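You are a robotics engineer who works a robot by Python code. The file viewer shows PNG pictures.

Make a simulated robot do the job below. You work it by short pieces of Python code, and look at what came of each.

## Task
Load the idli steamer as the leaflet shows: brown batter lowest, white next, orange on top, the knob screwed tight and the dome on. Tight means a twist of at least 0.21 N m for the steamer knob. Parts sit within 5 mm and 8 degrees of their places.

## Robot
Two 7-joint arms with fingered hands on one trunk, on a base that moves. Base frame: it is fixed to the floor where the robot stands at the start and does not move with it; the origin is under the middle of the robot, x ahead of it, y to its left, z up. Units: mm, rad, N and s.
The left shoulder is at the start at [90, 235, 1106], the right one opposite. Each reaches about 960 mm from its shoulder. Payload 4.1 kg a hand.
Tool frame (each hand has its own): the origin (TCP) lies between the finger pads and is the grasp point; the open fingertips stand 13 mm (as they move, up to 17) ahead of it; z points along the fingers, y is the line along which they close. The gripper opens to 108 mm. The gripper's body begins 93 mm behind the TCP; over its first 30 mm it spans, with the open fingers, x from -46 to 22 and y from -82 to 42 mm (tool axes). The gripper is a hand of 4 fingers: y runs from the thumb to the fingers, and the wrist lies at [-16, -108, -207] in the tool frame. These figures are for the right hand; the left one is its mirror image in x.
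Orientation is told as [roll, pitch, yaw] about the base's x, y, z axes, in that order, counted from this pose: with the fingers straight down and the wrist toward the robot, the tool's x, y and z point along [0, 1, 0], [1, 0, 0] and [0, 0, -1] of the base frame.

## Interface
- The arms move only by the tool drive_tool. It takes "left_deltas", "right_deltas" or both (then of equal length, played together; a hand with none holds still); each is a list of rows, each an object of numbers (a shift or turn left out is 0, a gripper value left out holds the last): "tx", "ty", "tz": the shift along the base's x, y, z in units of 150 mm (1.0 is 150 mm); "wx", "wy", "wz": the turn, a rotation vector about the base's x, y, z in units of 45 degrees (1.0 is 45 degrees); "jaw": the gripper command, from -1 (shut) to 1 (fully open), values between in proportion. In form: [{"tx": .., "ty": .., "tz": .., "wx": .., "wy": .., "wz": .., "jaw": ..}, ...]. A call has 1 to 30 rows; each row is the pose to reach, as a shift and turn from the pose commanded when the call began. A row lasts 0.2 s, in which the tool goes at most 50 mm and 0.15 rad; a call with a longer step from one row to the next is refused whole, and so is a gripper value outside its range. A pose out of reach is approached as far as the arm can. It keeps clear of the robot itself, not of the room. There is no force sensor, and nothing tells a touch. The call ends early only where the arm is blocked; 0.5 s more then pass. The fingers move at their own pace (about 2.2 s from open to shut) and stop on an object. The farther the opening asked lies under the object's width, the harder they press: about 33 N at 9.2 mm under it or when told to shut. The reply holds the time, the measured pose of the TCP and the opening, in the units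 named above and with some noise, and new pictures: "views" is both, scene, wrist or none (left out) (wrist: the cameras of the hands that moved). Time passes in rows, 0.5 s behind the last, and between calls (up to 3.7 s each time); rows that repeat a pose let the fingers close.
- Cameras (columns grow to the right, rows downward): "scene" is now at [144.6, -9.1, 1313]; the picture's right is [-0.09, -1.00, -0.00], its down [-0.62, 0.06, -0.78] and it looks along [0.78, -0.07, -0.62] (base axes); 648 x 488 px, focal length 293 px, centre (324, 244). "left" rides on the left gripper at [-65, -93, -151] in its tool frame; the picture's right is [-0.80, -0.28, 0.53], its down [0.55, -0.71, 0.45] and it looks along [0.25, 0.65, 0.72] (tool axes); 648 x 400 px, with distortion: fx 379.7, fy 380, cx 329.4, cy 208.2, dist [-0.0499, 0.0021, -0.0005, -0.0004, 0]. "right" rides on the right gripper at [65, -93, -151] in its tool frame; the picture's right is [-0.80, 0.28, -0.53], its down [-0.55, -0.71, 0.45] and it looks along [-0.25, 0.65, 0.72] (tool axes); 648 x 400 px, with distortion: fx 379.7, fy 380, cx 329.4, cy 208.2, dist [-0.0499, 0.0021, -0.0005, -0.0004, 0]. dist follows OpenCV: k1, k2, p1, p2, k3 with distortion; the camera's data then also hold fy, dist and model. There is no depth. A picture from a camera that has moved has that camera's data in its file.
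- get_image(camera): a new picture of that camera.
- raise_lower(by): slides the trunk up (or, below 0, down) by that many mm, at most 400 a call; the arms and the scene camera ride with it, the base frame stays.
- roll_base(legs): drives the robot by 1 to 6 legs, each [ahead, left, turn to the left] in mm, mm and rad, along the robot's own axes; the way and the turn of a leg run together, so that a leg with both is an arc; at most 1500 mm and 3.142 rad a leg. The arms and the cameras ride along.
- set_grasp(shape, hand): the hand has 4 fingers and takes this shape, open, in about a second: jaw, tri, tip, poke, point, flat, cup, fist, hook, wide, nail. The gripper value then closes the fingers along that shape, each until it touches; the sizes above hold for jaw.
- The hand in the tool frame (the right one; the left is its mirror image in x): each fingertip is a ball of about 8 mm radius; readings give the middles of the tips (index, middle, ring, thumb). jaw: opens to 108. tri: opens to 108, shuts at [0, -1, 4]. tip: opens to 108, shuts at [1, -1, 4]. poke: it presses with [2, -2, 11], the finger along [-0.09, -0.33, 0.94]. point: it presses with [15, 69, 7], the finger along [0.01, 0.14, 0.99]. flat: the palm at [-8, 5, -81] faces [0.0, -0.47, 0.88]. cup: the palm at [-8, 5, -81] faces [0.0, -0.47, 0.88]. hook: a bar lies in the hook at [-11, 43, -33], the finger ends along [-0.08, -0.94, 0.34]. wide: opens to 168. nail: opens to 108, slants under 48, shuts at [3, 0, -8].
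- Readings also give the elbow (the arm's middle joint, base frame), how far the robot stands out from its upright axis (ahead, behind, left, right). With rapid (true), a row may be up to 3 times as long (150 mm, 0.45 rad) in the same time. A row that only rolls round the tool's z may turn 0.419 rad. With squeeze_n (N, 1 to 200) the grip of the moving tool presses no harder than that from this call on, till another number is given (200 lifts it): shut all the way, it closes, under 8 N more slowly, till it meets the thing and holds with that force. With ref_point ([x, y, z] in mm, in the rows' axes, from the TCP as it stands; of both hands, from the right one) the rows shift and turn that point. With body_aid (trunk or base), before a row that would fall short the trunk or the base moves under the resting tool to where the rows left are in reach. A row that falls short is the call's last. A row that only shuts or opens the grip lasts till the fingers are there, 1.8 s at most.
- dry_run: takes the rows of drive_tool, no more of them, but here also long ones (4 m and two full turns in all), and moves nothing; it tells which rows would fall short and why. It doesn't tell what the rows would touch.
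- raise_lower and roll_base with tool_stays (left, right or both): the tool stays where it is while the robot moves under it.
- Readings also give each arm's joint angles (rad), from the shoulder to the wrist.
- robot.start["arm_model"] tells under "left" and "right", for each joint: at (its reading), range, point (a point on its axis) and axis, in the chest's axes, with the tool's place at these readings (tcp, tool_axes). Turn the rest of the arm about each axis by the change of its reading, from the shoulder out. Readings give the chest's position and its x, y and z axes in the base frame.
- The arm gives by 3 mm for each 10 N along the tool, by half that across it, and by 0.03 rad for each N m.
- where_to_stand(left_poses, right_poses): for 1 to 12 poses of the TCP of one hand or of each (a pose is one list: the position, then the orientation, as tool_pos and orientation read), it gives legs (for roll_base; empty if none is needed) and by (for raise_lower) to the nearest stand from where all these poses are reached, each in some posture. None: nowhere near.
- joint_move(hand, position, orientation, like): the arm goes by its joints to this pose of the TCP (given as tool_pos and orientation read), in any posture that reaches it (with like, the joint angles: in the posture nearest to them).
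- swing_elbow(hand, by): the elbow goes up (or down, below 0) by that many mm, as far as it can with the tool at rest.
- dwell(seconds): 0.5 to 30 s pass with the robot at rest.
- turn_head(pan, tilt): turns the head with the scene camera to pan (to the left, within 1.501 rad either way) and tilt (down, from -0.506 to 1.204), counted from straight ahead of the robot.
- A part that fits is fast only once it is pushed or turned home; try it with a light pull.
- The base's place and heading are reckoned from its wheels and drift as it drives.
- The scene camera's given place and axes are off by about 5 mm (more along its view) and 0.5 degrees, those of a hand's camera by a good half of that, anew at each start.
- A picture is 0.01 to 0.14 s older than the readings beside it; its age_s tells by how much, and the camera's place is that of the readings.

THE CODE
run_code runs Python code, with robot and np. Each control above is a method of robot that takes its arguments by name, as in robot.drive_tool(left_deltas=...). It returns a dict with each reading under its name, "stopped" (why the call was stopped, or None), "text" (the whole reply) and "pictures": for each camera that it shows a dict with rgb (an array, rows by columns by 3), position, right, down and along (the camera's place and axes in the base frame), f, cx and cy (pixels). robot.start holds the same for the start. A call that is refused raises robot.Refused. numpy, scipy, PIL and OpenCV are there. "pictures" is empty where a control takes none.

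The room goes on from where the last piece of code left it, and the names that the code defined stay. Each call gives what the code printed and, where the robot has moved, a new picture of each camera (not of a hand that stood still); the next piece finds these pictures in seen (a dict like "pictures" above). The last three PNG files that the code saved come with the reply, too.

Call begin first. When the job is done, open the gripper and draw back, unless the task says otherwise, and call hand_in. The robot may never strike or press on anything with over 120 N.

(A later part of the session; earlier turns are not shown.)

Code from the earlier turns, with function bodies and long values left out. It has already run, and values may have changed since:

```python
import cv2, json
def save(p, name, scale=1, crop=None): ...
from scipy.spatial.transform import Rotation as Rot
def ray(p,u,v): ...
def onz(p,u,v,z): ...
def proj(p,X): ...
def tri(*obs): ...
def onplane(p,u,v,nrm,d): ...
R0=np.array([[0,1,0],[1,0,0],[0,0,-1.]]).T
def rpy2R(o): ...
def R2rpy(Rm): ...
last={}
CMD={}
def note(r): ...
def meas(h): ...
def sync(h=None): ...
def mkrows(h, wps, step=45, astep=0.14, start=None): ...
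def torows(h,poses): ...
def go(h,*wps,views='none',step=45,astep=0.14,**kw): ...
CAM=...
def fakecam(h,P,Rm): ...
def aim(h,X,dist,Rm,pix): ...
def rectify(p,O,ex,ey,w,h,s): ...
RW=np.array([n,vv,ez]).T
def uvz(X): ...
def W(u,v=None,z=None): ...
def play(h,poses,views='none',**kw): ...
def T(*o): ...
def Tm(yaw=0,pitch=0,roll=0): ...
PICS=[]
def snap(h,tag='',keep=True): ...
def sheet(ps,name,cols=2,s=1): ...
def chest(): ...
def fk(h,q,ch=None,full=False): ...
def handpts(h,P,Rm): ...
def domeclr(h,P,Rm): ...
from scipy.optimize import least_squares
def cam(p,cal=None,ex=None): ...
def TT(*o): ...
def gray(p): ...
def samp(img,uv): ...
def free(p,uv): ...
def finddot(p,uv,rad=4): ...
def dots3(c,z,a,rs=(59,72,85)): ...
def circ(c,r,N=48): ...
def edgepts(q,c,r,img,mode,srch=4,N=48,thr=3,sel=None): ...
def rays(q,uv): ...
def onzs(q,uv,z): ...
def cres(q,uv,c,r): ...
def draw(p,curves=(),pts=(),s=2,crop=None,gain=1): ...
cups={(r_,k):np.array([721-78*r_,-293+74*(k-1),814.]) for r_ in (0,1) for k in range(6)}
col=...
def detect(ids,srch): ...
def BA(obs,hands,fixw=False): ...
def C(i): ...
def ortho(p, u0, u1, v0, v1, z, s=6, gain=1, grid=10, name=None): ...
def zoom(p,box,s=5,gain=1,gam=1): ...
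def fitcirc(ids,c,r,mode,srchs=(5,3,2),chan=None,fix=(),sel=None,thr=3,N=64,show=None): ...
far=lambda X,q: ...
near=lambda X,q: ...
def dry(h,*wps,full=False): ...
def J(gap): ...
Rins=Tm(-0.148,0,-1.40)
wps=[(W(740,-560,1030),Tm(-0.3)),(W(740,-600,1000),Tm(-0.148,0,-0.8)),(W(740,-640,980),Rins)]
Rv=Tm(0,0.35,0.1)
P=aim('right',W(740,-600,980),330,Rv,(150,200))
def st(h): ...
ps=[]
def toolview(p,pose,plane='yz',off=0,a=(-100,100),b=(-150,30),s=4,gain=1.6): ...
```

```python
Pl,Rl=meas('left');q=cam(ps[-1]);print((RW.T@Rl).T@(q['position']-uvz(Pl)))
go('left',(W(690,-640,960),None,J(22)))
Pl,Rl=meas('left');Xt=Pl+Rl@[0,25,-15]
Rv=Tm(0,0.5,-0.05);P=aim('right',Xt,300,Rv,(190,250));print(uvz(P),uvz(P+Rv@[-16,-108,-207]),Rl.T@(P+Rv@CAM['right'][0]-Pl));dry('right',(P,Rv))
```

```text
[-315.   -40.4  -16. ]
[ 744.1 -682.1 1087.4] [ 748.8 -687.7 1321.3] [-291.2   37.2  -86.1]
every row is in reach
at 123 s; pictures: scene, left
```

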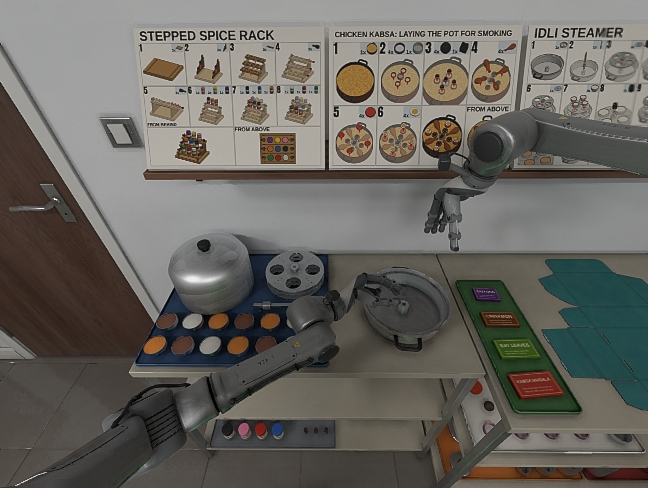

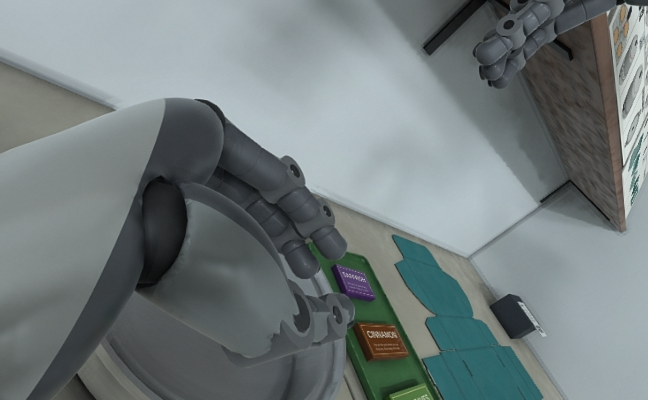

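```python
sheet([zoom(15,(200,60,320,160),5),zoom(0,(140,0,260,100),5)],'b.png')
Rv=Tm(0,0.42,-0.05);P=aim('right',Xt,300,Rv,(170,260));print(uvz(P),handpts('right',P,Rv)[:,0].max(),Rl.T@(P+Rv@CAM['right'][0]-Pl))
go('right',(P,Rv));st('right')
ps=[]
for g in (22,10):
    go('left',(None,None,J(g)));note(robot.dwell(seconds=0.5));print(last['left_finger_gap'],last['left_fingertips']);p=snap('right','hand');p['other']=meas('left');ps.append(p)
sheet([toolview(p,p['other'],off=3,a=(-70,70),b=(-90,30),s=6) for p in ps],'a.png')
```

```text
[ 747.5 -689.7 1089.6] 821.6668958869526 [-293.5   28.   -77.3]
right uvz [ 749.6 -690.3 1088.3] err [ 2.1 -0.6 -1.3] rot [-0.2  0.1  0. ] gap 104.7 q [1.51, 0.98, -1.48, 1.3, -1.55, 1.28, -2.54] elb [ 478. -906. 1373.]
23.9 [[-8.3, 17.4, 3.6], [9.3, 18.8, 4.2], [27.1, -7.9, -59.9], [0.6, -20.0, 3.0]]
10.6 [[-9.2, 12.7, 5.2], [9.1, 12.2, 3.9], [27.1, -7.9, -59.9], [0.5, -12.5, 2.4]]
at 127 s; pictures: scene, right, left, b.png, a.png
```

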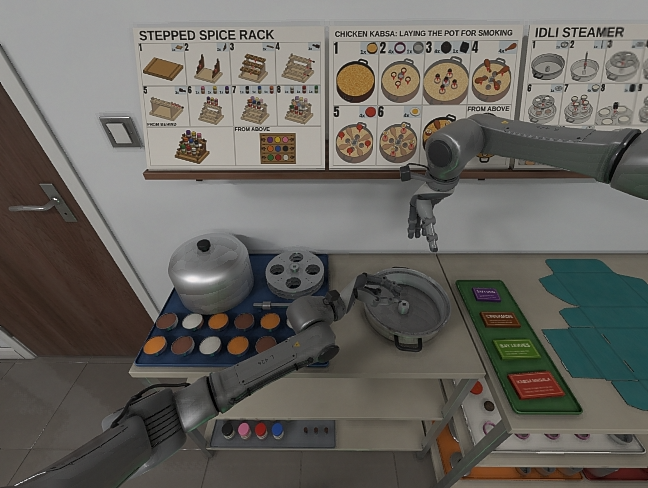

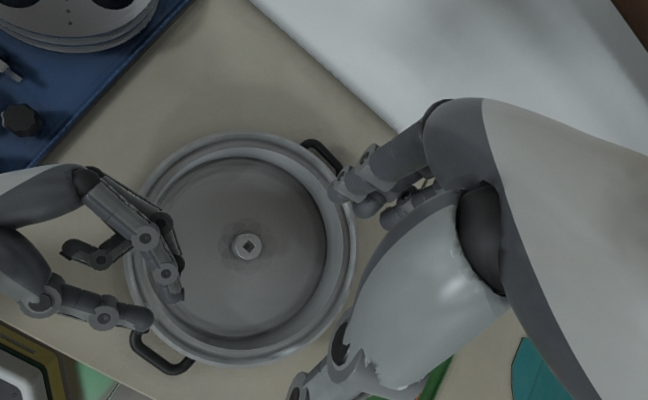

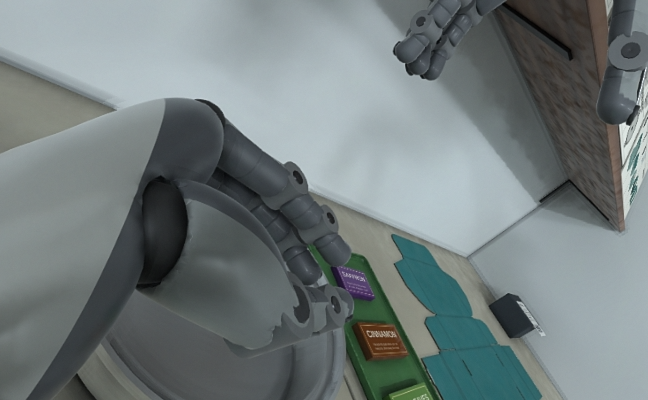

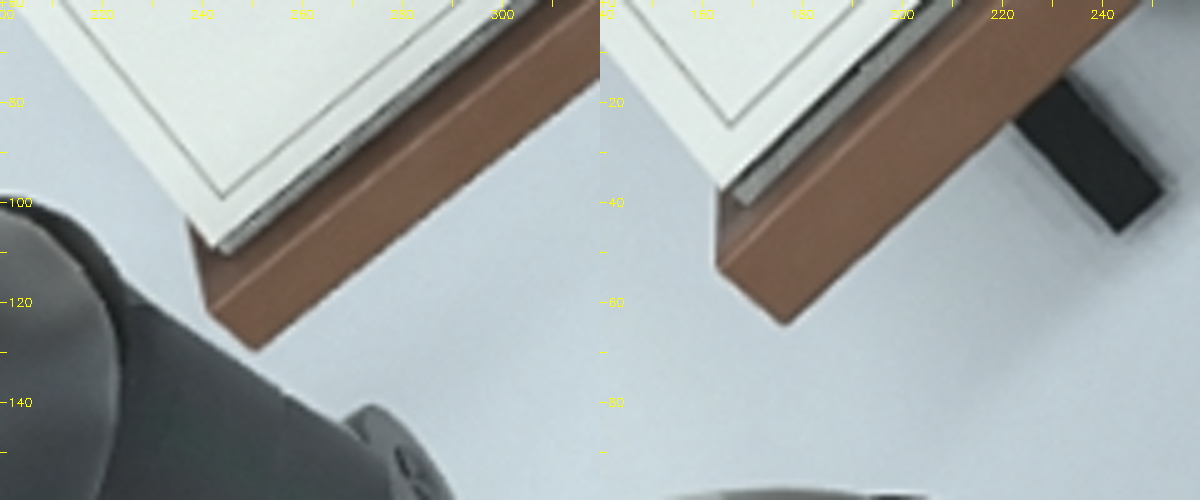

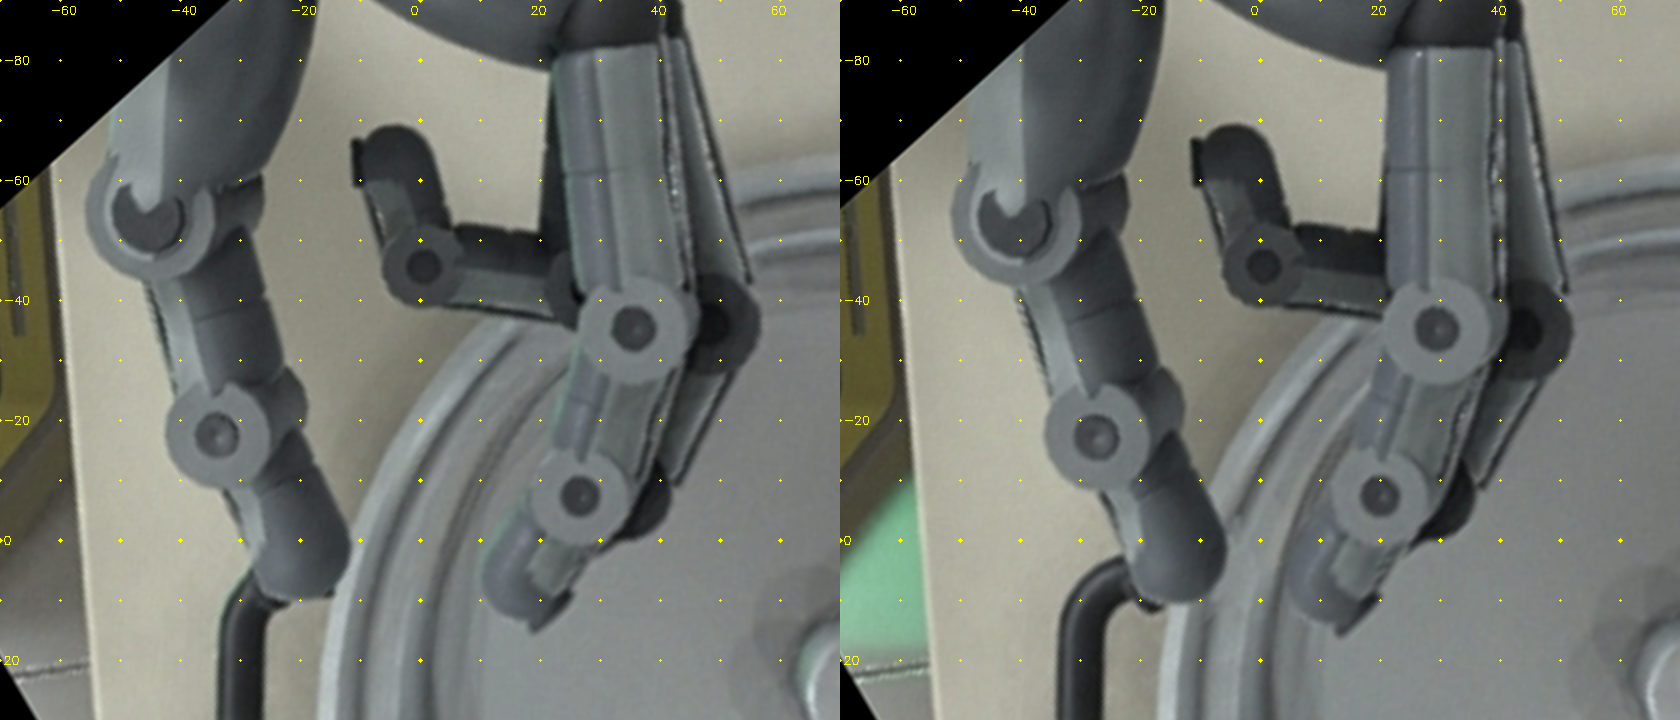

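```python
TT((15,250.3,129.3),(0,176.3,64.3));TT((15,241,121.5),(0,163,52.5))
DK=TT((15,373,176),(16,367/1.3,57/1.3),(0,(1481-972)/1.5,(806-600)/1.5),(18,215/1.3,(609-520)/1.3))
def handspheres(h,shape,gap):
    g=np.array([10,24,70,108]);I=lambda *v:np.interp(gap,g,v)
    xi=9.3 if shape!='tip' else 0.5
    ch=[]
    ch.append([(xi,gap/2+7.5,4.5,8),(xi+(0 if shape!='tip' else 2),I(20,26.5,52,66),I(-7.5,-7.5,-14,-16),8),(xi+(1 if shape!='tip' else 5),I(30,35.5,53,62),I(-35,-35,-43,-45),9),(12,32,-88,10)])
    if shape=='tip': ch.append([(-9.5,-4,-51,8),(-9.5,2,-33,8),(-9.5,28,-30,9),(-9.5,33,-88,10)])
    else: ch.append([(-10,gap/2+7.5,4,8),(-10,I(28,34,56,70),I(-7,-7,-12,-15),8),(-10,I(44,48,64,70),I(-35,-35,-42,-44),9),(-10,33,-88,10)])
    if shape=='jaw': ch.append([(-28,gap/2+7.5,0,8),(-28,I(24,30,54,68),-14,8),(-28,I(36,40,58,66),-42,9),(-28,30,-88,10)])
    else: ch.append([(-27,-7.5,-60,8),(-27,-1,-43,8),(-27,24,-39,9),(-27,26,-85,10)])
    xt=-I(0.5,1,5,7)
    ch.append([(xt,-gap/2-8,3,8),(xt,-I(27,34,48,58),I(-17,-17,-21,-24),9),(xt+2,-I(40,45,47,50),-55,12),(5,-32,-95,17)])
    S=[]
    for c in ch:
        c=np.array(c,float)
        for a,b in zip(c[:-1],c[1:]):
            N=int(np.linalg.norm(b[:3]-a[:3])/4)+1;S+=[a+(b-a)*t/N for t in range(N+1)]
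    for x in np.linspace(-33,9,5):
        for y,z in [(25,-92),(10,-97),(-5,-104),(-20,-111),(-35,-118),(-50,-125),(-65,-130),(5,-112),(-15,-125)]: S.append([x,y,z,14])
    S+=[[-16,-60,-145,38],[-16,-75,-163,45],[-16,-108,-207,62],[65,-93,-151,28],[35,-90,-160,20]]
    S=np.array(S,float)
    if h=='left':S[:,0]*=-1
    return S
def cyl(X,c,r,z0,z1):
    a=np.hypot(X[:,0]-c[0],X[:,1]-c[1])-r;b=np.maximum(z0-X[:,2],X[:,2]-z1)
    return np.where((a>0)&(b>0),np.hypot(a,b),np.maximum(a,b))
def ring(X,c,r0,r1,z0,z1):
    rr=np.hypot(X[:,0]-c[0],X[:,1]-c[1]);a=np.maximum(r0-rr,rr-r1);b=np.maximum(z0-X[:,2],X[:,2]-z1)
    return np.where((a>0)&(b>0),np.hypot(a,b),np.maximum(a,b))
def box(X,lo,hi):
    d=np.maximum(np.array(lo)-X,X-np.array(hi));return np.where((d>0).any(1),np.linalg.norm(np.maximum(d,0),axis=1),d.max(1))
POT=np.array([775.0,-700.0]);PA=np.radians(-8.5)
OBS={'plates':lambda X:cyl(X,(920,-356.6),99,785,824.5),'phub':lambda X:cyl(X,(920,-356.6),14,785,839.5),'floor':lambda X:X[:,2]-785.5,'wall':lambda X:1025-X[:,0],
 'pot':lambda X:ring(X,POT,108,130,780,845),'boss':lambda X:cyl(X,POT,15,780,818),'sp0':lambda X:cyl(X,(694,-434.3),12,780,812),'sp1':lambda X:cyl(X,(639.3,-433.8),12,780,812),'knob':lambda X:cyl(X,(754,-437.6),15,780,811)}
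for k in cups: OBS['cup%d%d'%k]=(lambda c:lambda X:cyl(X,c,28,785,815))(cups[k].copy())
def clr(h,P,Rm,shape,gap,skip=(),top=3,show=True):
    S=handspheres(h,shape,gap);X=uvz(P+S[:,:3]@Rm.T);d={k:float((f(X)-S[:,3]).min()) for k,f in OBS.items() if k not in skip}
    o=sorted(d.items(),key=lambda t:t[1])[:top]
    if show: print([(k,round(v,1)) for k,v in o])
    return o
sheet([draw(PICS[i],[circ([DK[0],DK[1],786],122),circ([DK[0],DK[1],930],122),circ(DK,15)],s=1.3) for i in (15,16,2,8)],'a.png')
for v in (-315,-322,-330):
  for th in (0.1,0.17,0.24):
    Rg=Tm(-0.01,-th,0.2);c=W(788,v,799)
    print(v,th,clr('left',c-Rg@[0,0,4],Rg,'tri',10,show=False,top=2),clr('left',c-Rg@[0,3,4],Rg,'tri',22,show=False,top=2))
```

```text
[ 849.5  -32.  1202.4] [0.0, 0.0]
[ 848.2  -32.4 1218.9] [0.2, 0.2]
[888.  -97.5 969.3] [1.6, 1.3, 0.9, 2.8]
-315 0.1 [('plates', 2.4685688177312173), ('floor', 4.421938196101451)] [('cup01', -2.536279729506971), ('plates', 1.4580413173536009)]
-315 0.17 [('cup01', 3.141919566969852), ('floor', 4.3644708848484015)] [('cup01', -4.3412628267226), ('floor', 2.9257463715670156)]
-315 0.24 [('cup01', 1.0396301564377595), ('floor', 3.458329274107655)] [('cup01', -5.991071212533367), ('floor', 1.401709235737485)]
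-322 0.1 [('plates', 0.07428539544891422), ('floor', 4.421938196101451)] [('plates', -0.919005676741877), ('cup01', 1.7745147661821452)]
-322 0.17 [('plates', 2.7172017404555486), ('floor', 4.3644708848484015)] [('cup01', 0.21547270676760277), ('plates', 1.5975926024382456)]
-322 0.24 [('floor', 3.458329274107655), ('cup01', 5.160805102586465)] [('cup01', -1.3173570458779569), ('floor', 1.401709235737485)]
-330 0.1 [('plates', -2.3862931607787656), ('floor', 4.421938196101451)] [('plates', -3.365992968942871), ('floor', 4.462392200364661)]
-330 0.17 [('plates', 0.44764353249970235), ('floor', 4.3644708848484015)] [('plates', -0.8832571089117804), ('floor', 2.9257463715670156)]
-330 0.24 [('plates', 2.8771490675842557), ('floor', 3.458329274107655)] [('floor', 1.401709235737485), ('plates', 1.712150273739141)]
at 127 s; pictures: a.png
```

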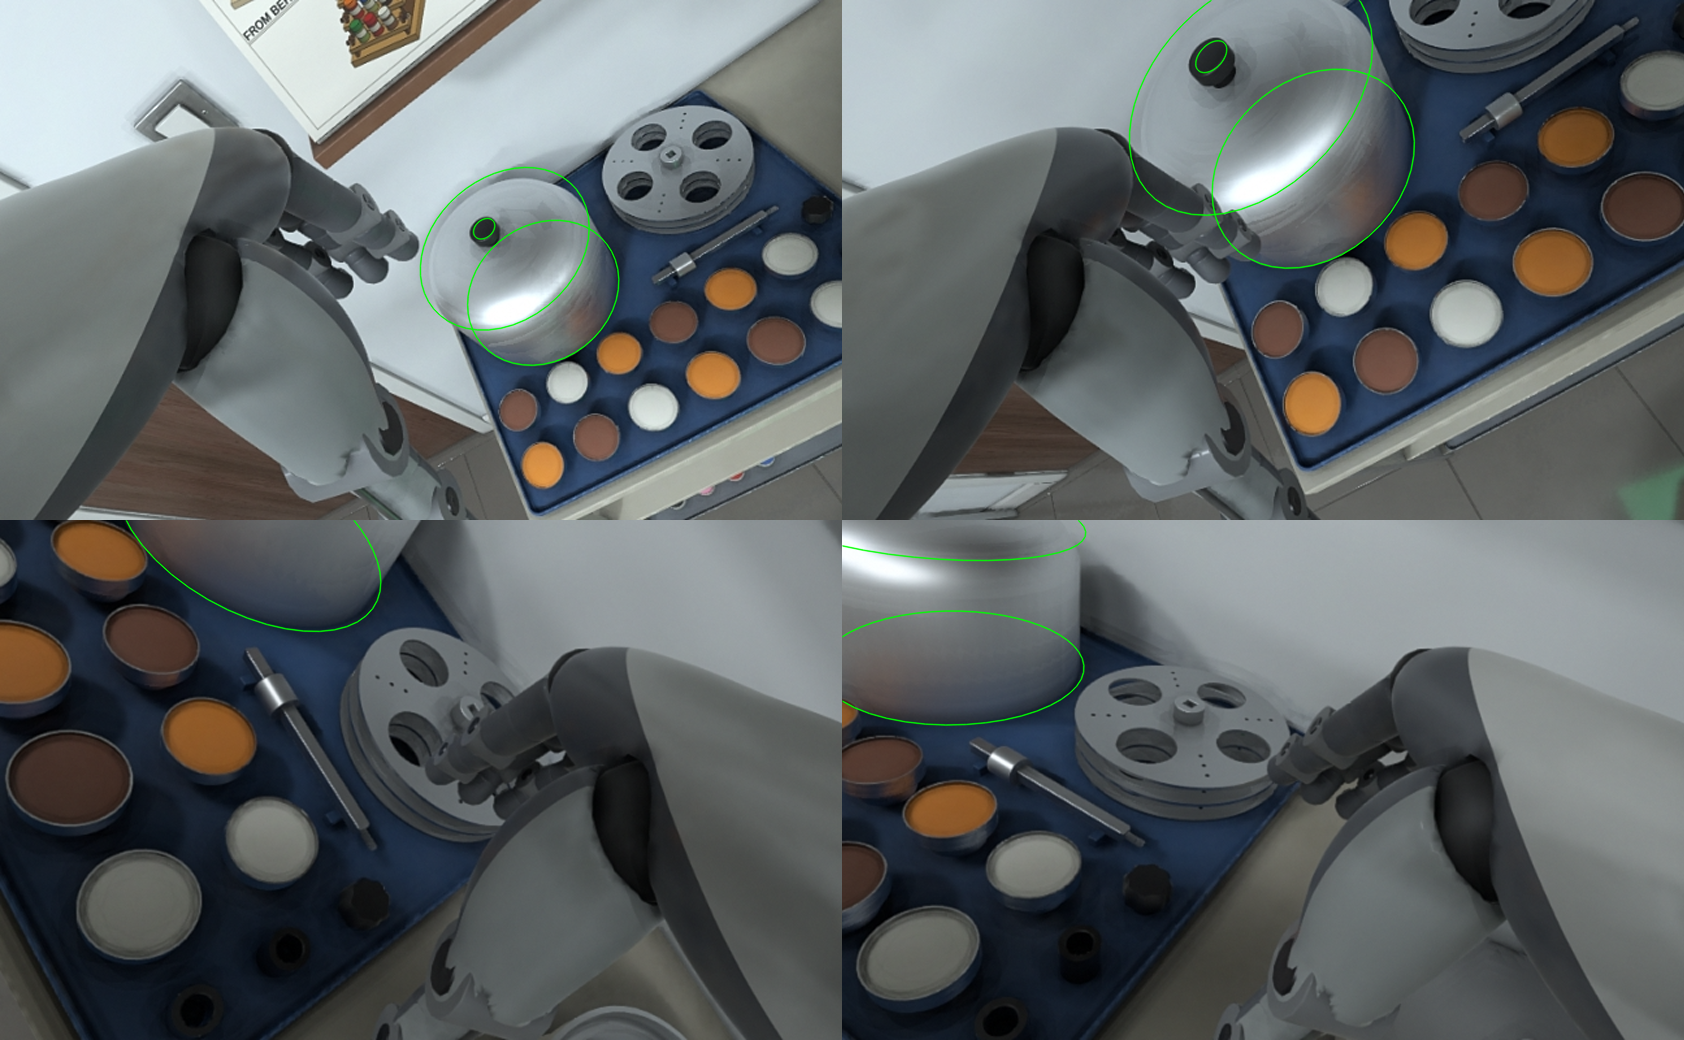

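```python
OBS['dome']=lambda X:np.minimum(cyl(X,(888,-97.5),120,785,935),cyl(X,(888,-97.5),20,785,970))
OBS['shelf']=lambda X:box(X,(849,-2000,1202),(1030,-30,1480))
Rg=Tm(-0.01,-0.19,0.2);cg=W(788,-324,799.3);Pg=cg-Rg@[0,0.5,4]
clr('left',Pg,Rg,'tri',18,top=5);clr('left',Pg,Rg,'tri',10,top=5)
go('right',(W(680,-850,1100),Tm(0,0.2)))
go('left',(W(720,-600,1010),Tm(-0.148,0,-0.8),J(18)),(W(740,-480,1000),Tm(0,-0.1,0)),(Pg+[0,0,110],Rg),(Pg+[0,0,45],Rg));note(robot.dwell(seconds=0.5));st('left');print(last['left_fingertips'])
p=snap('left','rodhover')
Rv=Tm(0.5,-0.3,0.3);P=aim('right',W(788,-330,810),400,Rv,(170,200));print(uvz(P));clr('right',P,Rv,'jaw',108);dry('right',(P,Rv))
```

```text
[('plates', 1.0), ('floor', 3.6), ('cup01', 4.6), ('cup00', 15.3), ('cup11', 65.9)]
[('plates', 3.4), ('floor', 4.3), ('cup01', 7.4), ('cup00', 16.8), ('cup11', 68.5)]
left uvz [ 785.7 -324.7  848.7] err [-1.   0.1  0.6] rot [0.  0.1 0. ] gap 17.9 q [0.92, 0.62, -1.46, 1.55, 0.14, -1.2, 1.52] elb [ 461.  -70. 1127.]
[[-10.0, 16.5, 5.3], [8.9, 17.0, 3.8], [27.1, -7.9, -59.9], [0.5, -16.8, 2.4]]
[ 732.9 -536.3  926.7]
[('pot', 57.4), ('floor', 110.2), ('knob', 134.2)]
every row is in reach
at 133 s; pictures: scene, right, left
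```

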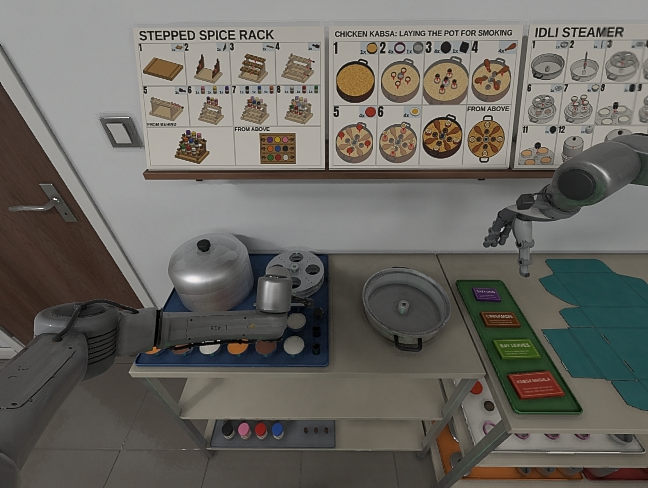

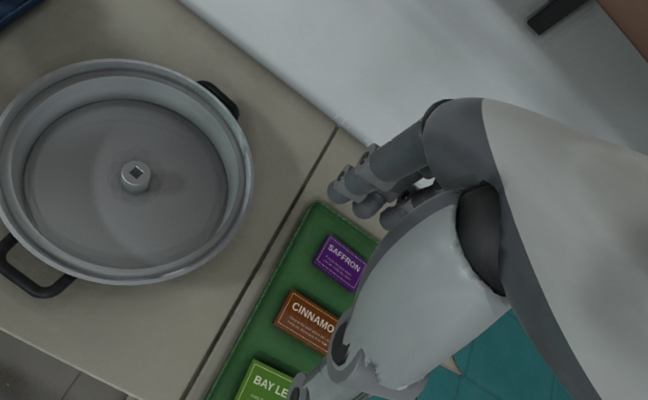

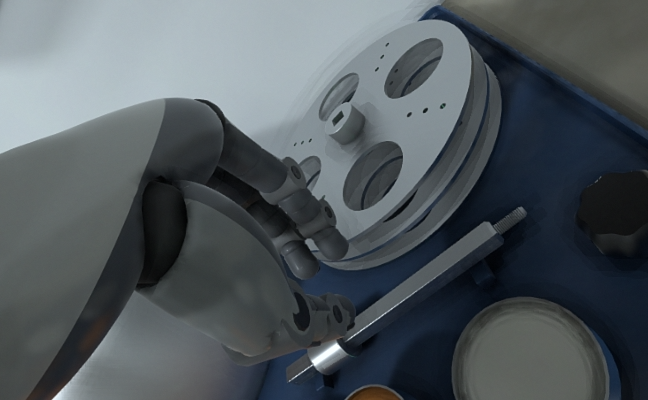

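```python
def sph(h,shape=None,gap=None,pose=None):
    P,Rm=pose or meas(h);S=handspheres(h,shape or last[h+'_shape'],last[h+'_finger_gap'] if gap is None else gap);return uvz(P+S[:,:3]@Rm.T),S[:,3]
def handdist(pl,pr):
    A,ra=sph('left',pose=pl);B,rb=sph('right',pose=pr);return (np.linalg.norm(A[:,None]-B[None],axis=2)-ra[:,None]-rb[None]).min()
Rv=Tm(0.55,-0.2,0.5);P=aim('right',W(788,-330,810),420,Rv,(170,200));print(uvz(P),uvz(P+Rv@CAM['right'][0]),handdist(meas('left'),(P,Rv)));clr('right',P,Rv,'jaw',108)
if dry('right',(W(720,-750,1020),Tm(0.2,-0.2,0.3)),(P,Rv)):
    go('right',(W(720,-750,1020),Tm(0.2,-0.2,0.3)),(P,Rv));st('right')
go('left',(Pg+[0,0,17],Rg),step=15);note(robot.dwell(seconds=0.5));st('left')
p=snap('right','rod');pl=snap('left','rod')
def tips(h): 
    P,Rm=meas(h);return uvz(P+np.array(last[h+'_fingertips'])@Rm.T)
print(tips('left'))
sheet([draw(p,[],[proj(cam(p),tips('left'))],4,(60,100,300,300),1.5),draw(pl,[],[proj(cam(pl),tips('left'))],4,(260,170,500,370),1.5)],'a.png')
```

```text
[ 768.4 -567.5  919.7] [ 669.8 -645.3 1061. ] 149.1493513583849
[('pot', 48.5), ('floor', 108.0), ('boss', 119.8)]
right hand would fall short: row 2 (row 2: joint 7 at its end (1 is at the shoulder); short by 154.0 mm and 0.314 rad; another posture of the arm reaches the last pose; with body_aid the robot looks for a place from which the rows are in reach)
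left uvz [ 787.1 -322.2  819.9] err [ 0.3  2.5 -0.2] rot [0.  0.1 0. ] gap 17.9 q [0.89, 0.58, -1.47, 1.47, 0.09, -1.15, 1.54] elb [ 456.  -80. 1110.]
[[ 804.5 -331.2  815.9]
 [ 804.2 -312.9  821.2]
 [ 767.4 -307.4  881.4]
 [ 771.  -321.1  814.5]]
at 134 s; pictures: scene, left, a.png
```

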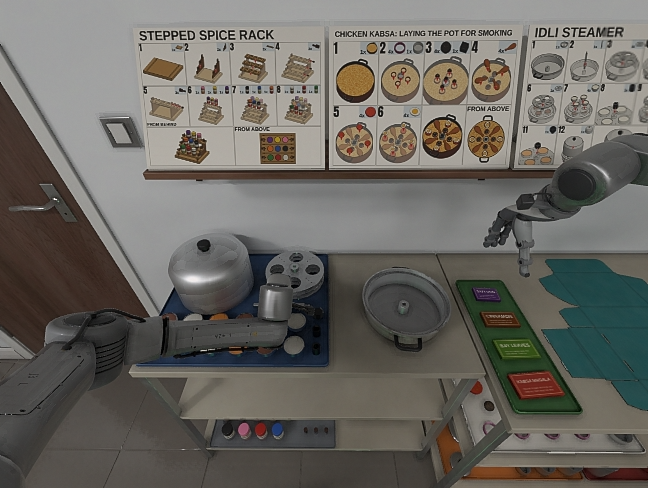

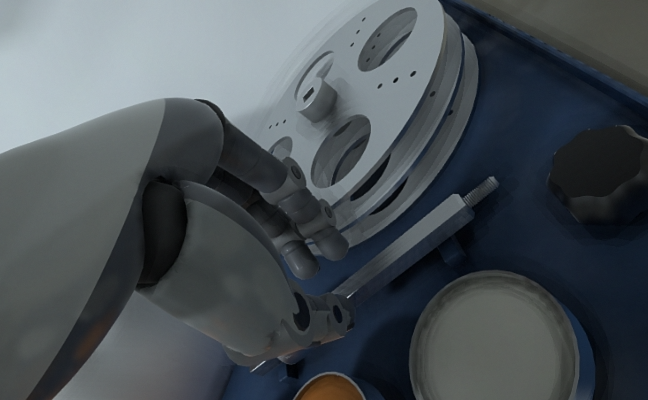

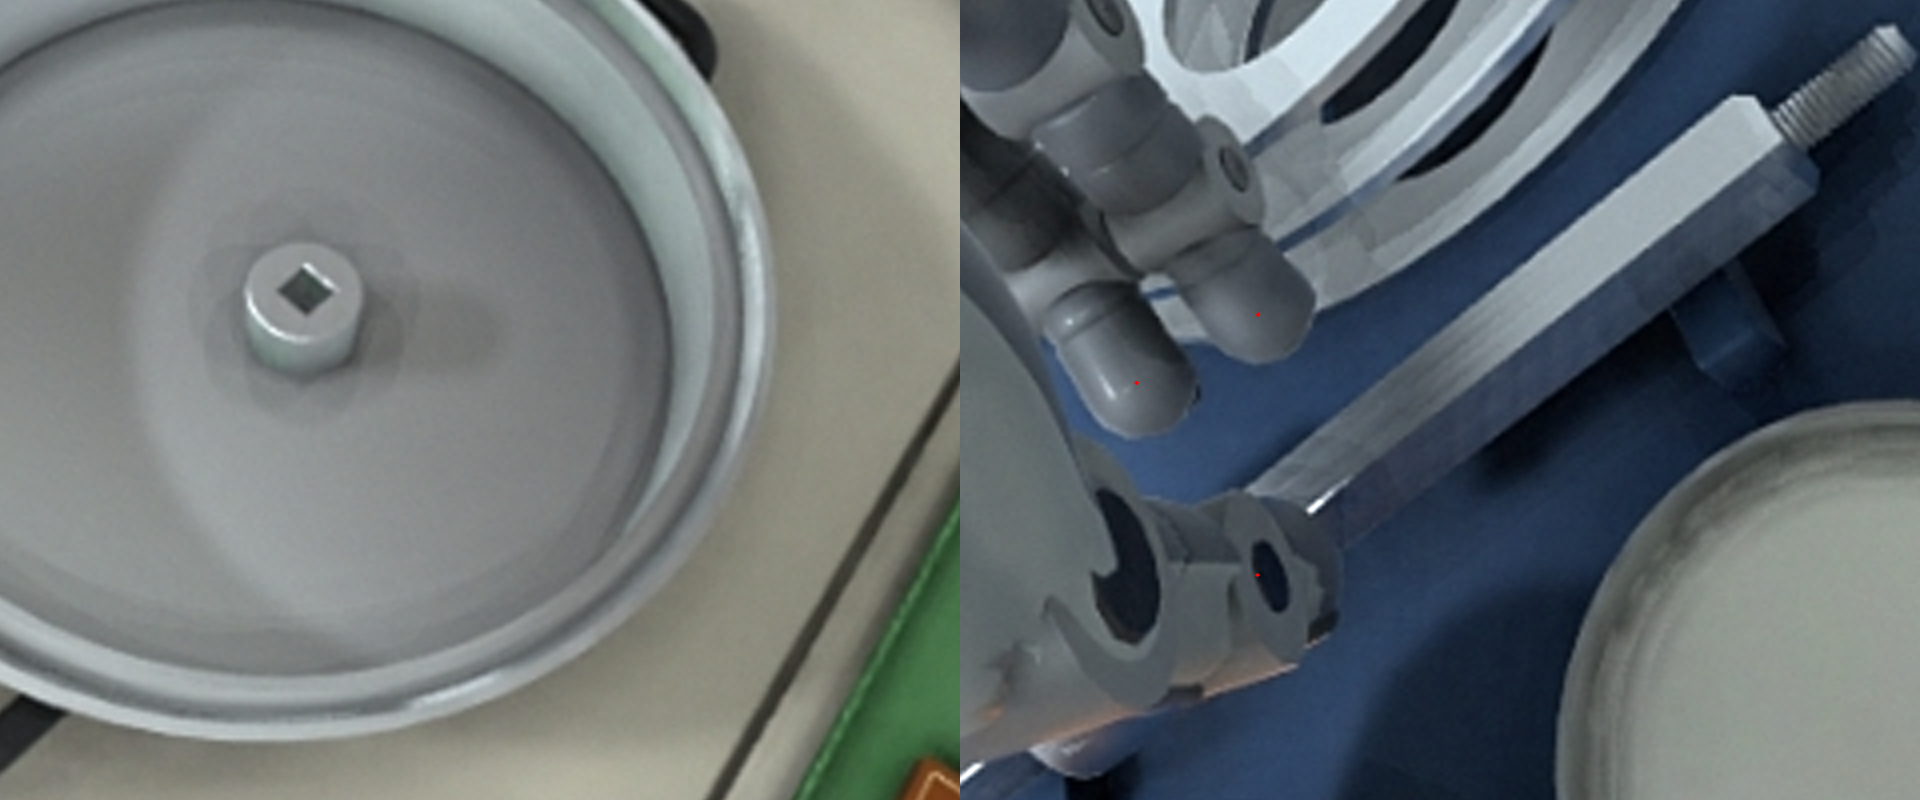

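```python
go('left',(Pg+W(-0.5,0,0),Rg),step=6);st('left');print(tips('left'))
p1=snap('left','rod')
go('left',(None,None,-1));note(robot.dwell(seconds=0.5));st('left');print(tips('left'),last['left_fingertips'])
p2=snap('left','rod')
sheet([zoom(p,(240,60,600,400),2.5,1.6) for p in (p1,p2)],'a.png')
```

```text
left uvz [ 786.7 -323.5  802.9] err [ 0.4  1.3 -0.2] rot [ 0.1  0.2 -0. ] gap 17.9 q [0.87, 0.56, -1.47, 1.42, 0.07, -1.13, 1.55] elb [ 455.  -84. 1102.]
[[ 804.1 -332.4  798.9]
 [ 803.9 -314.2  804.1]
 [ 767.2 -308.7  864.4]
 [ 770.6 -322.3  797.6]]
left uvz [ 786.7 -323.5  803.1] err [0.4 1.3 0. ] rot [-0.1  0.2 -0.1] gap 4.3 q [0.87, 0.56, -1.47, 1.42, 0.07, -1.13, 1.55] elb [ 455.  -84. 1102.]
[[ 795.5 -333.5  798.4]
 [ 796.4 -316.6  802.5]
 [ 766.7 -310.9  874. ]
 [ 775.8 -323.9  799. ]] [[-11.0, 7.9, 4.2], [6.4, 9.4, 3.7], [26.6, -6.6, -69.5], [-0.9, -11.5, 1.9]]
at 137 s; pictures: scene, left, a.png
```

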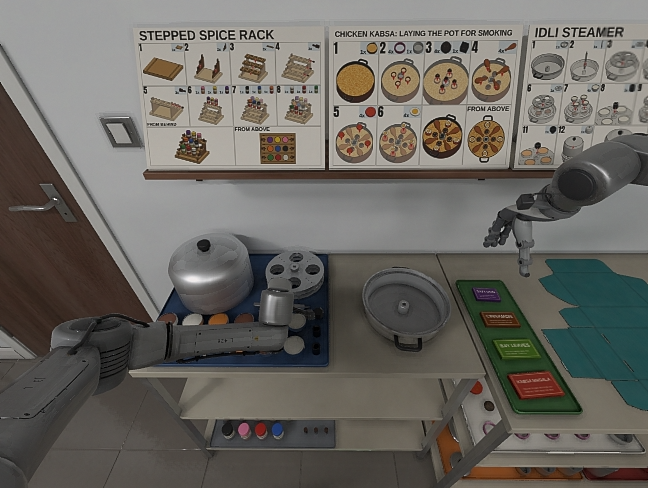

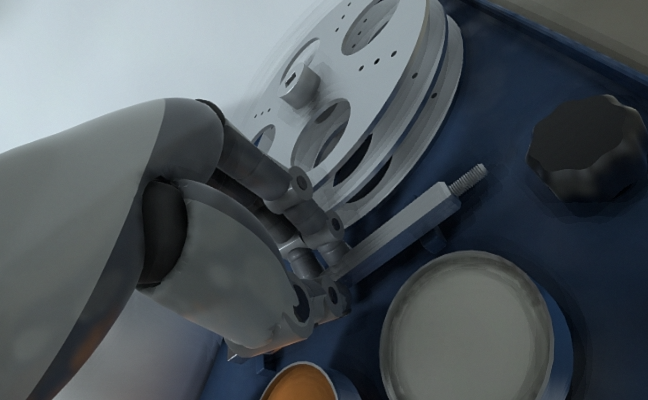

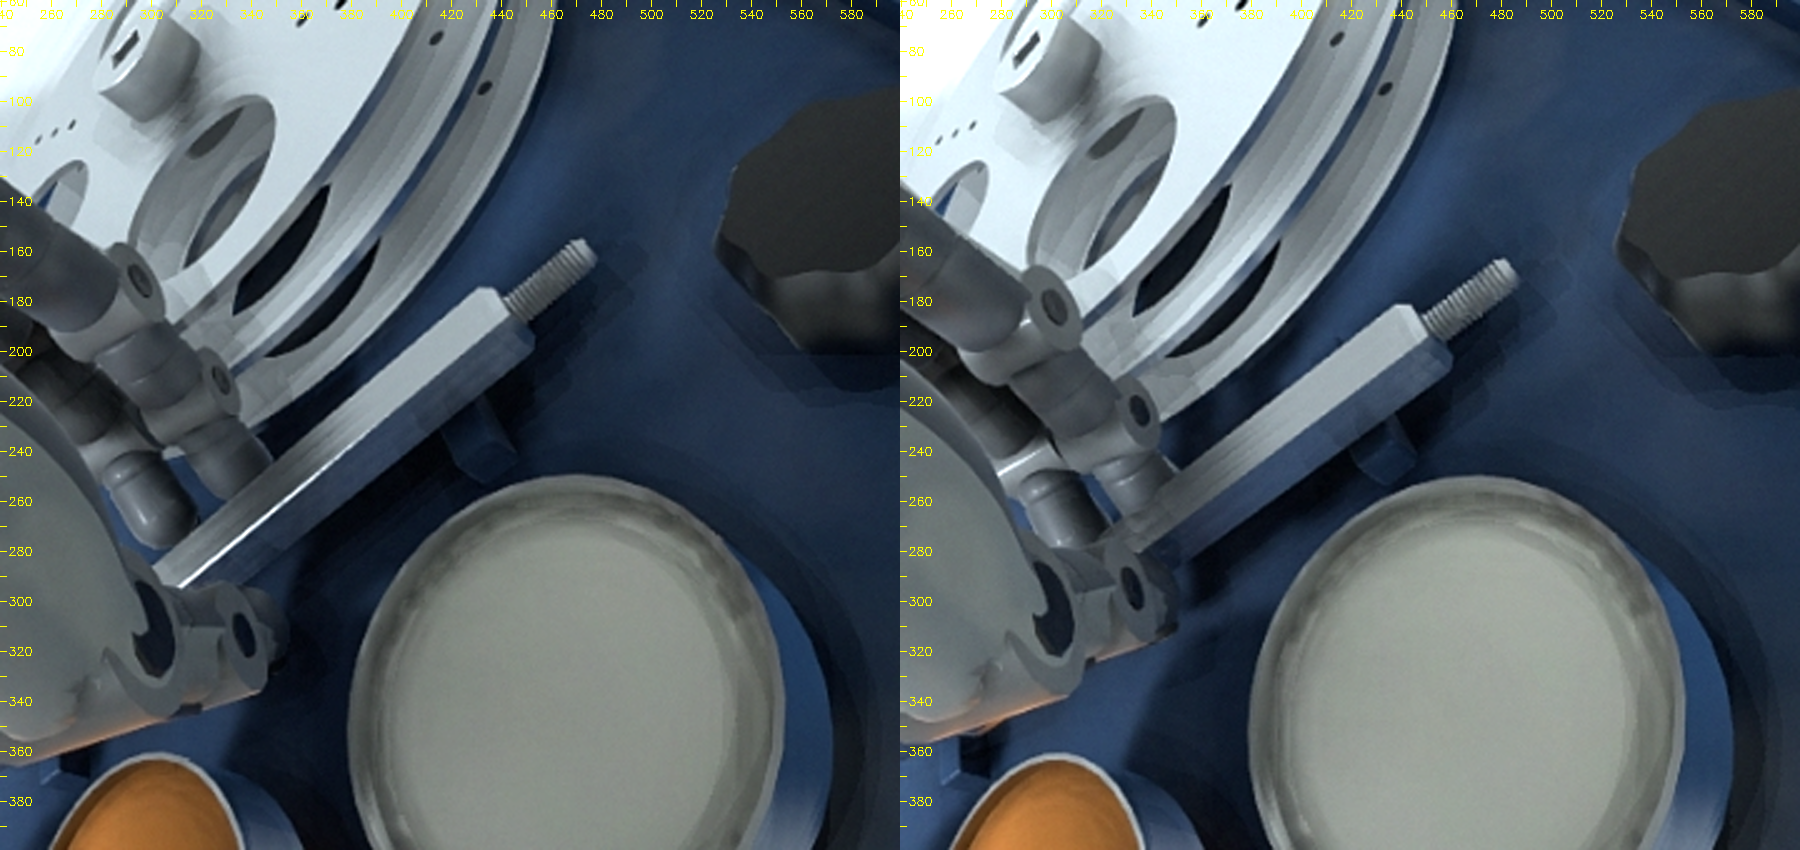

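```python
go('left',(Pg+W(-3,0,40),Rg),step=8);p1=snap('left','rod');st('left')
go('left',(Pg+W(-10,-30,130),Rg),step=25);p2=snap('left','rod');st('left');print(last['left_fingertips'])
sheet([zoom(p,(200,60,600,400),2.2,1.6) for p in (p1,p2)],'a.png')
```

```text
left uvz [ 783.  -322.7  843.8] err [-0.8  2.1  0.7] rot [0.1 0.2 0. ] gap 3.8 q [0.91, 0.62, -1.45, 1.55, 0.12, -1.2, 1.52] elb [ 462.  -70. 1123.]
left uvz [ 775.6 -355.   931.6] err [-1.1 -0.3 -1.5] rot [0.1 0.2 0. ] gap 4.3 q [1.01, 0.64, -1.39, 1.74, 0.24, -1.4, 1.47] elb [ 480.  -74. 1157.]
[[-9.2, 10.5, 5.4], [12.4, 5.1, 3.9], [28.3, -3.8, -70.8], [-0.3, -8.9, 2.2]]
at 140 s; pictures: scene, left, a.png
```

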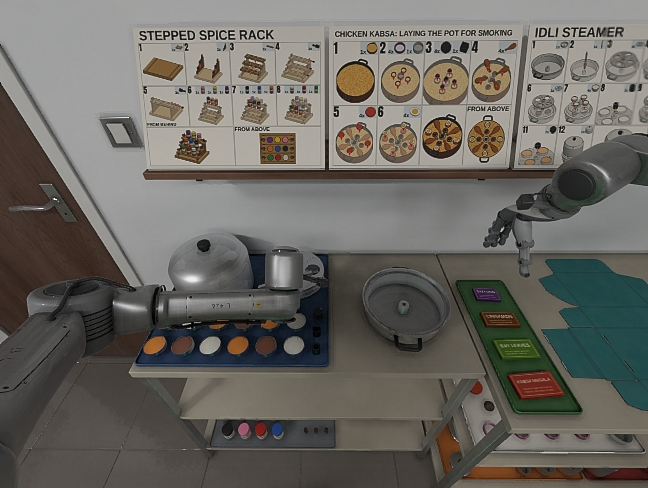

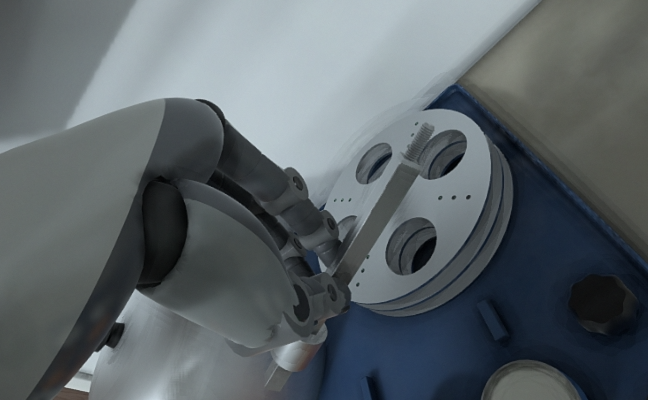

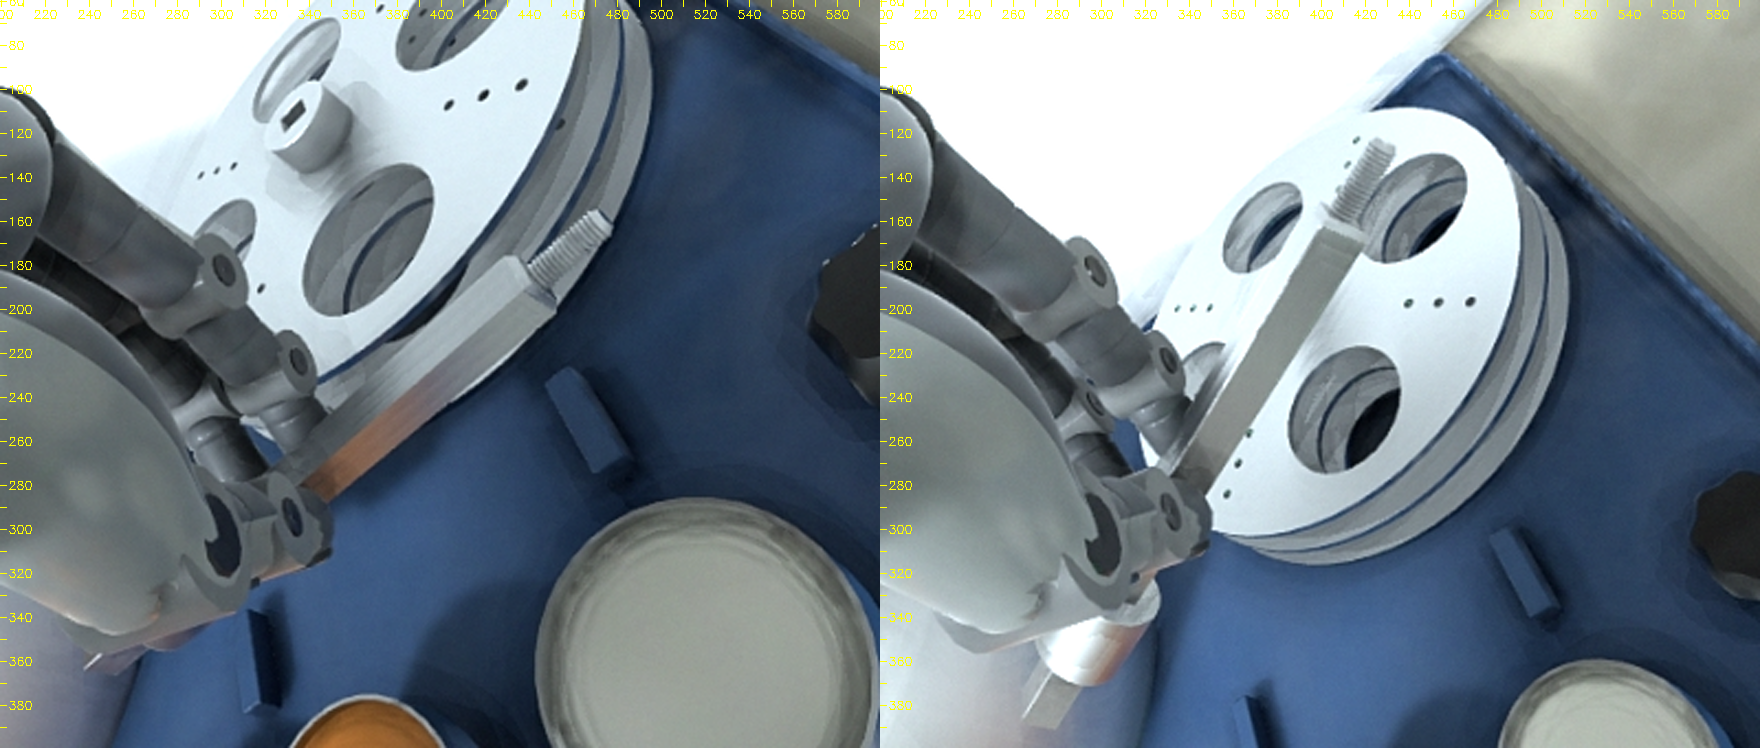

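```python
def toolcam(p):
    q=cam(p);P,Rm=p['tcp'];Rm=RW.T@Rm;P=uvz(P);q=dict(q)
    q['position']=Rm.T@(q['position']-P)
    for k in ('right','down','along'): q[k]=Rm.T@q[k]
    return q
p3=snap('left','rod')
sheet([zoom(p,(240,100,460,400),3,1.3) for p in (p2,p3)],'a.png')
q=toolcam(p3)
def rodfit(q,tip,foot,pin):
    dt=rays(q,tip)[0];df=rays(q,foot)[0];o=q['position']
    def f(x):
        A=o+dt*x[0];B=o+df*x[1];d=(B-A)/np.linalg.norm(B-A);e=np.array(pin)-A
        return np.r_[np.linalg.norm(B-A)-174,0.3*(e-d*(e@d))]
    s=least_squares(f,[150,230]);A=o+dt*s.x[0];B=o+df*s.x[1];return A,B,s.fun
A,B,e=rodfit(q,(428,126),(274,386),(0,0,4));print(A,B,e,(B-A)/174*100);print('world dir',RW.T@meas('left')[1]@(B-A)/174*100)
A,B,e=rodfit(toolcam(p1),(473,160),(243,361),(0,0,4));print(A,B,e,(B-A)/174*100)
```

```text
[-78.4  13.5 -33.5] [ 74.9 -16.1  43.3] [ 0.   0.3  0.4 -0.4] [ 88.1 -17.   44.1]
world dir [-11.   95.3 -28.4]
[-85.7  -4.  -20.8] [80.8  1.2 29.3] [ 0.   0.1  0.4 -0.3] [95.7  3.  28.8]
at 140 s; pictures: a.png
```

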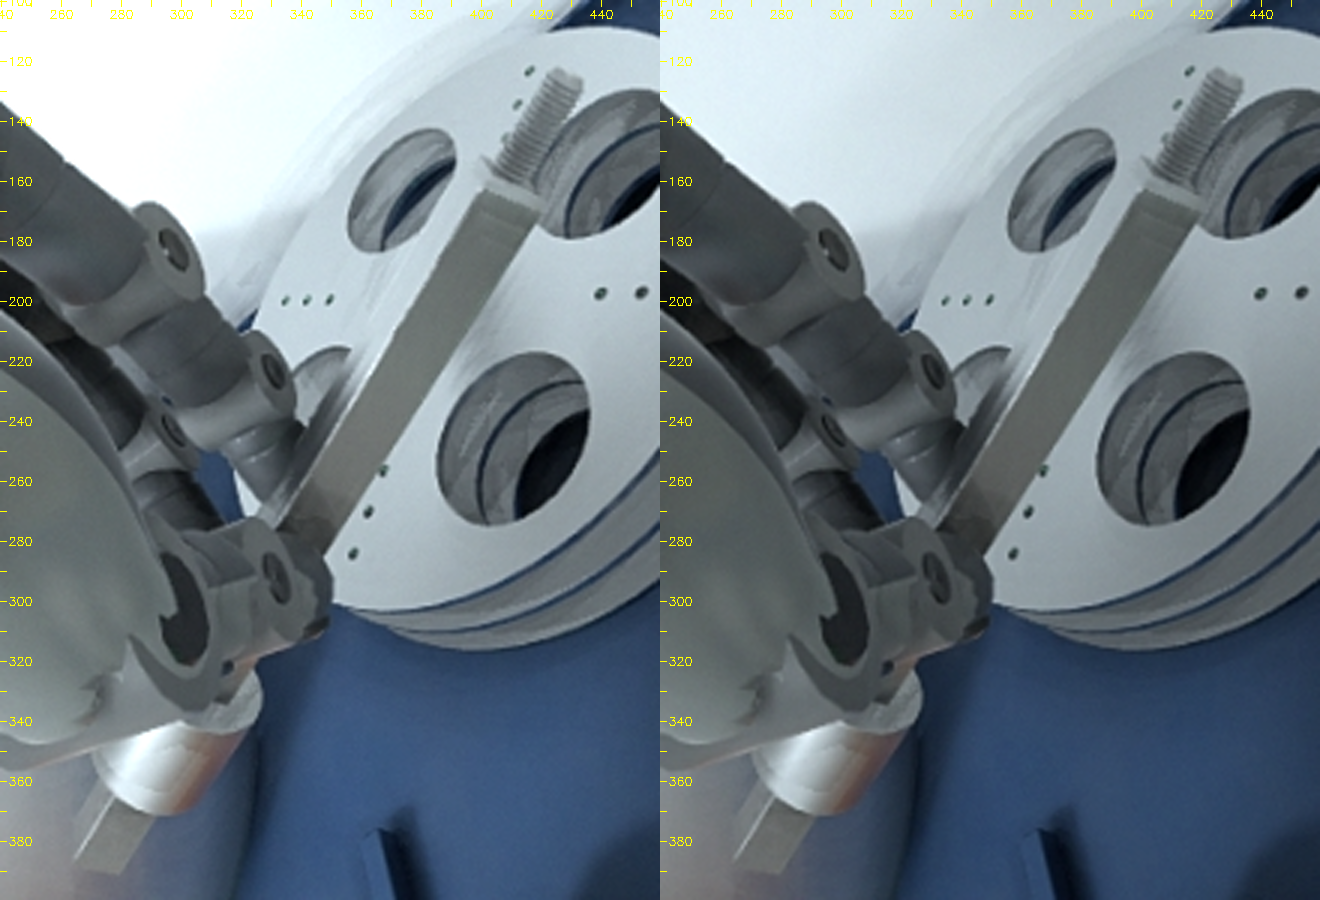

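```python
def align(a,b):
    a=np.array(a,float)/np.linalg.norm(a);b=np.array(b,float)/np.linalg.norm(b);ax=np.cross(a,b);s=np.linalg.norm(ax)
    return np.eye(3) if s<1e-9 else Rot.from_rotvec(ax/s*np.arctan2(s,a@b)).as_matrix()
dt=np.array([0.881,-0.17,0.441]);Rc=CMD['left'][1];Ru=align(Rc@dt,[0,0,-1])@Rc
print(np.round(Rot.from_matrix(RW.T@Ru@R0.T).as_euler('xyz'),2).tolist())
Rh=Rot.from_rotvec(0.5*Rot.from_matrix(Ru@Rc.T).as_rotvec()).as_matrix()@Rc
dry('left',(W(775,-450,935),Rh),(W(775,-520,945),Ru));clr('left',W(775,-520,945),Ru,'tri',10)
go('left',(W(775,-450,935),Rh),step=15,astep=0.07);p1=snap('left','rod');st('left')
go('left',(W(775,-520,945),Ru),step=15,astep=0.07);note(robot.dwell(seconds=1));p2=snap('left','rod');st('left');print(last['left_fingertips'])
sheet([zoom(p,(240,100,460,400),3,1.3) for p in (p1,p2)],'a.png')
```

```text
[-1.11, -0.17, 0.26]
every row is in reach
[('pot', 97.9), ('knob', 122.5), ('cup10', 127.0)]
left uvz [ 774.9 -448.6  934.8] err [-0.1  1.4 -0.2] rot [ 0.3  0.3 -0.1] gap 3.2 q [0.81, 0.58, -1.21, 1.71, 0.04, -0.98, 1.81] elb [ 440.  -73. 1095.]
left uvz [ 773.5 -519.6  944.9] err [-1.5  0.4 -0.1] rot [ 0.2 -0.  -0.3] gap 4.4 q [0.49, 0.32, -0.86, 1.47, -0.38, -0.39, 2.14] elb [ 354. -138.  990.]
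[[-8.5, 9.1, 4.1], [9.0, 7.8, 3.5], [28.3, -3.8, -70.8], [-0.3, -8.9, 2.2]]
at 146 s; pictures: scene, left, a.png
```

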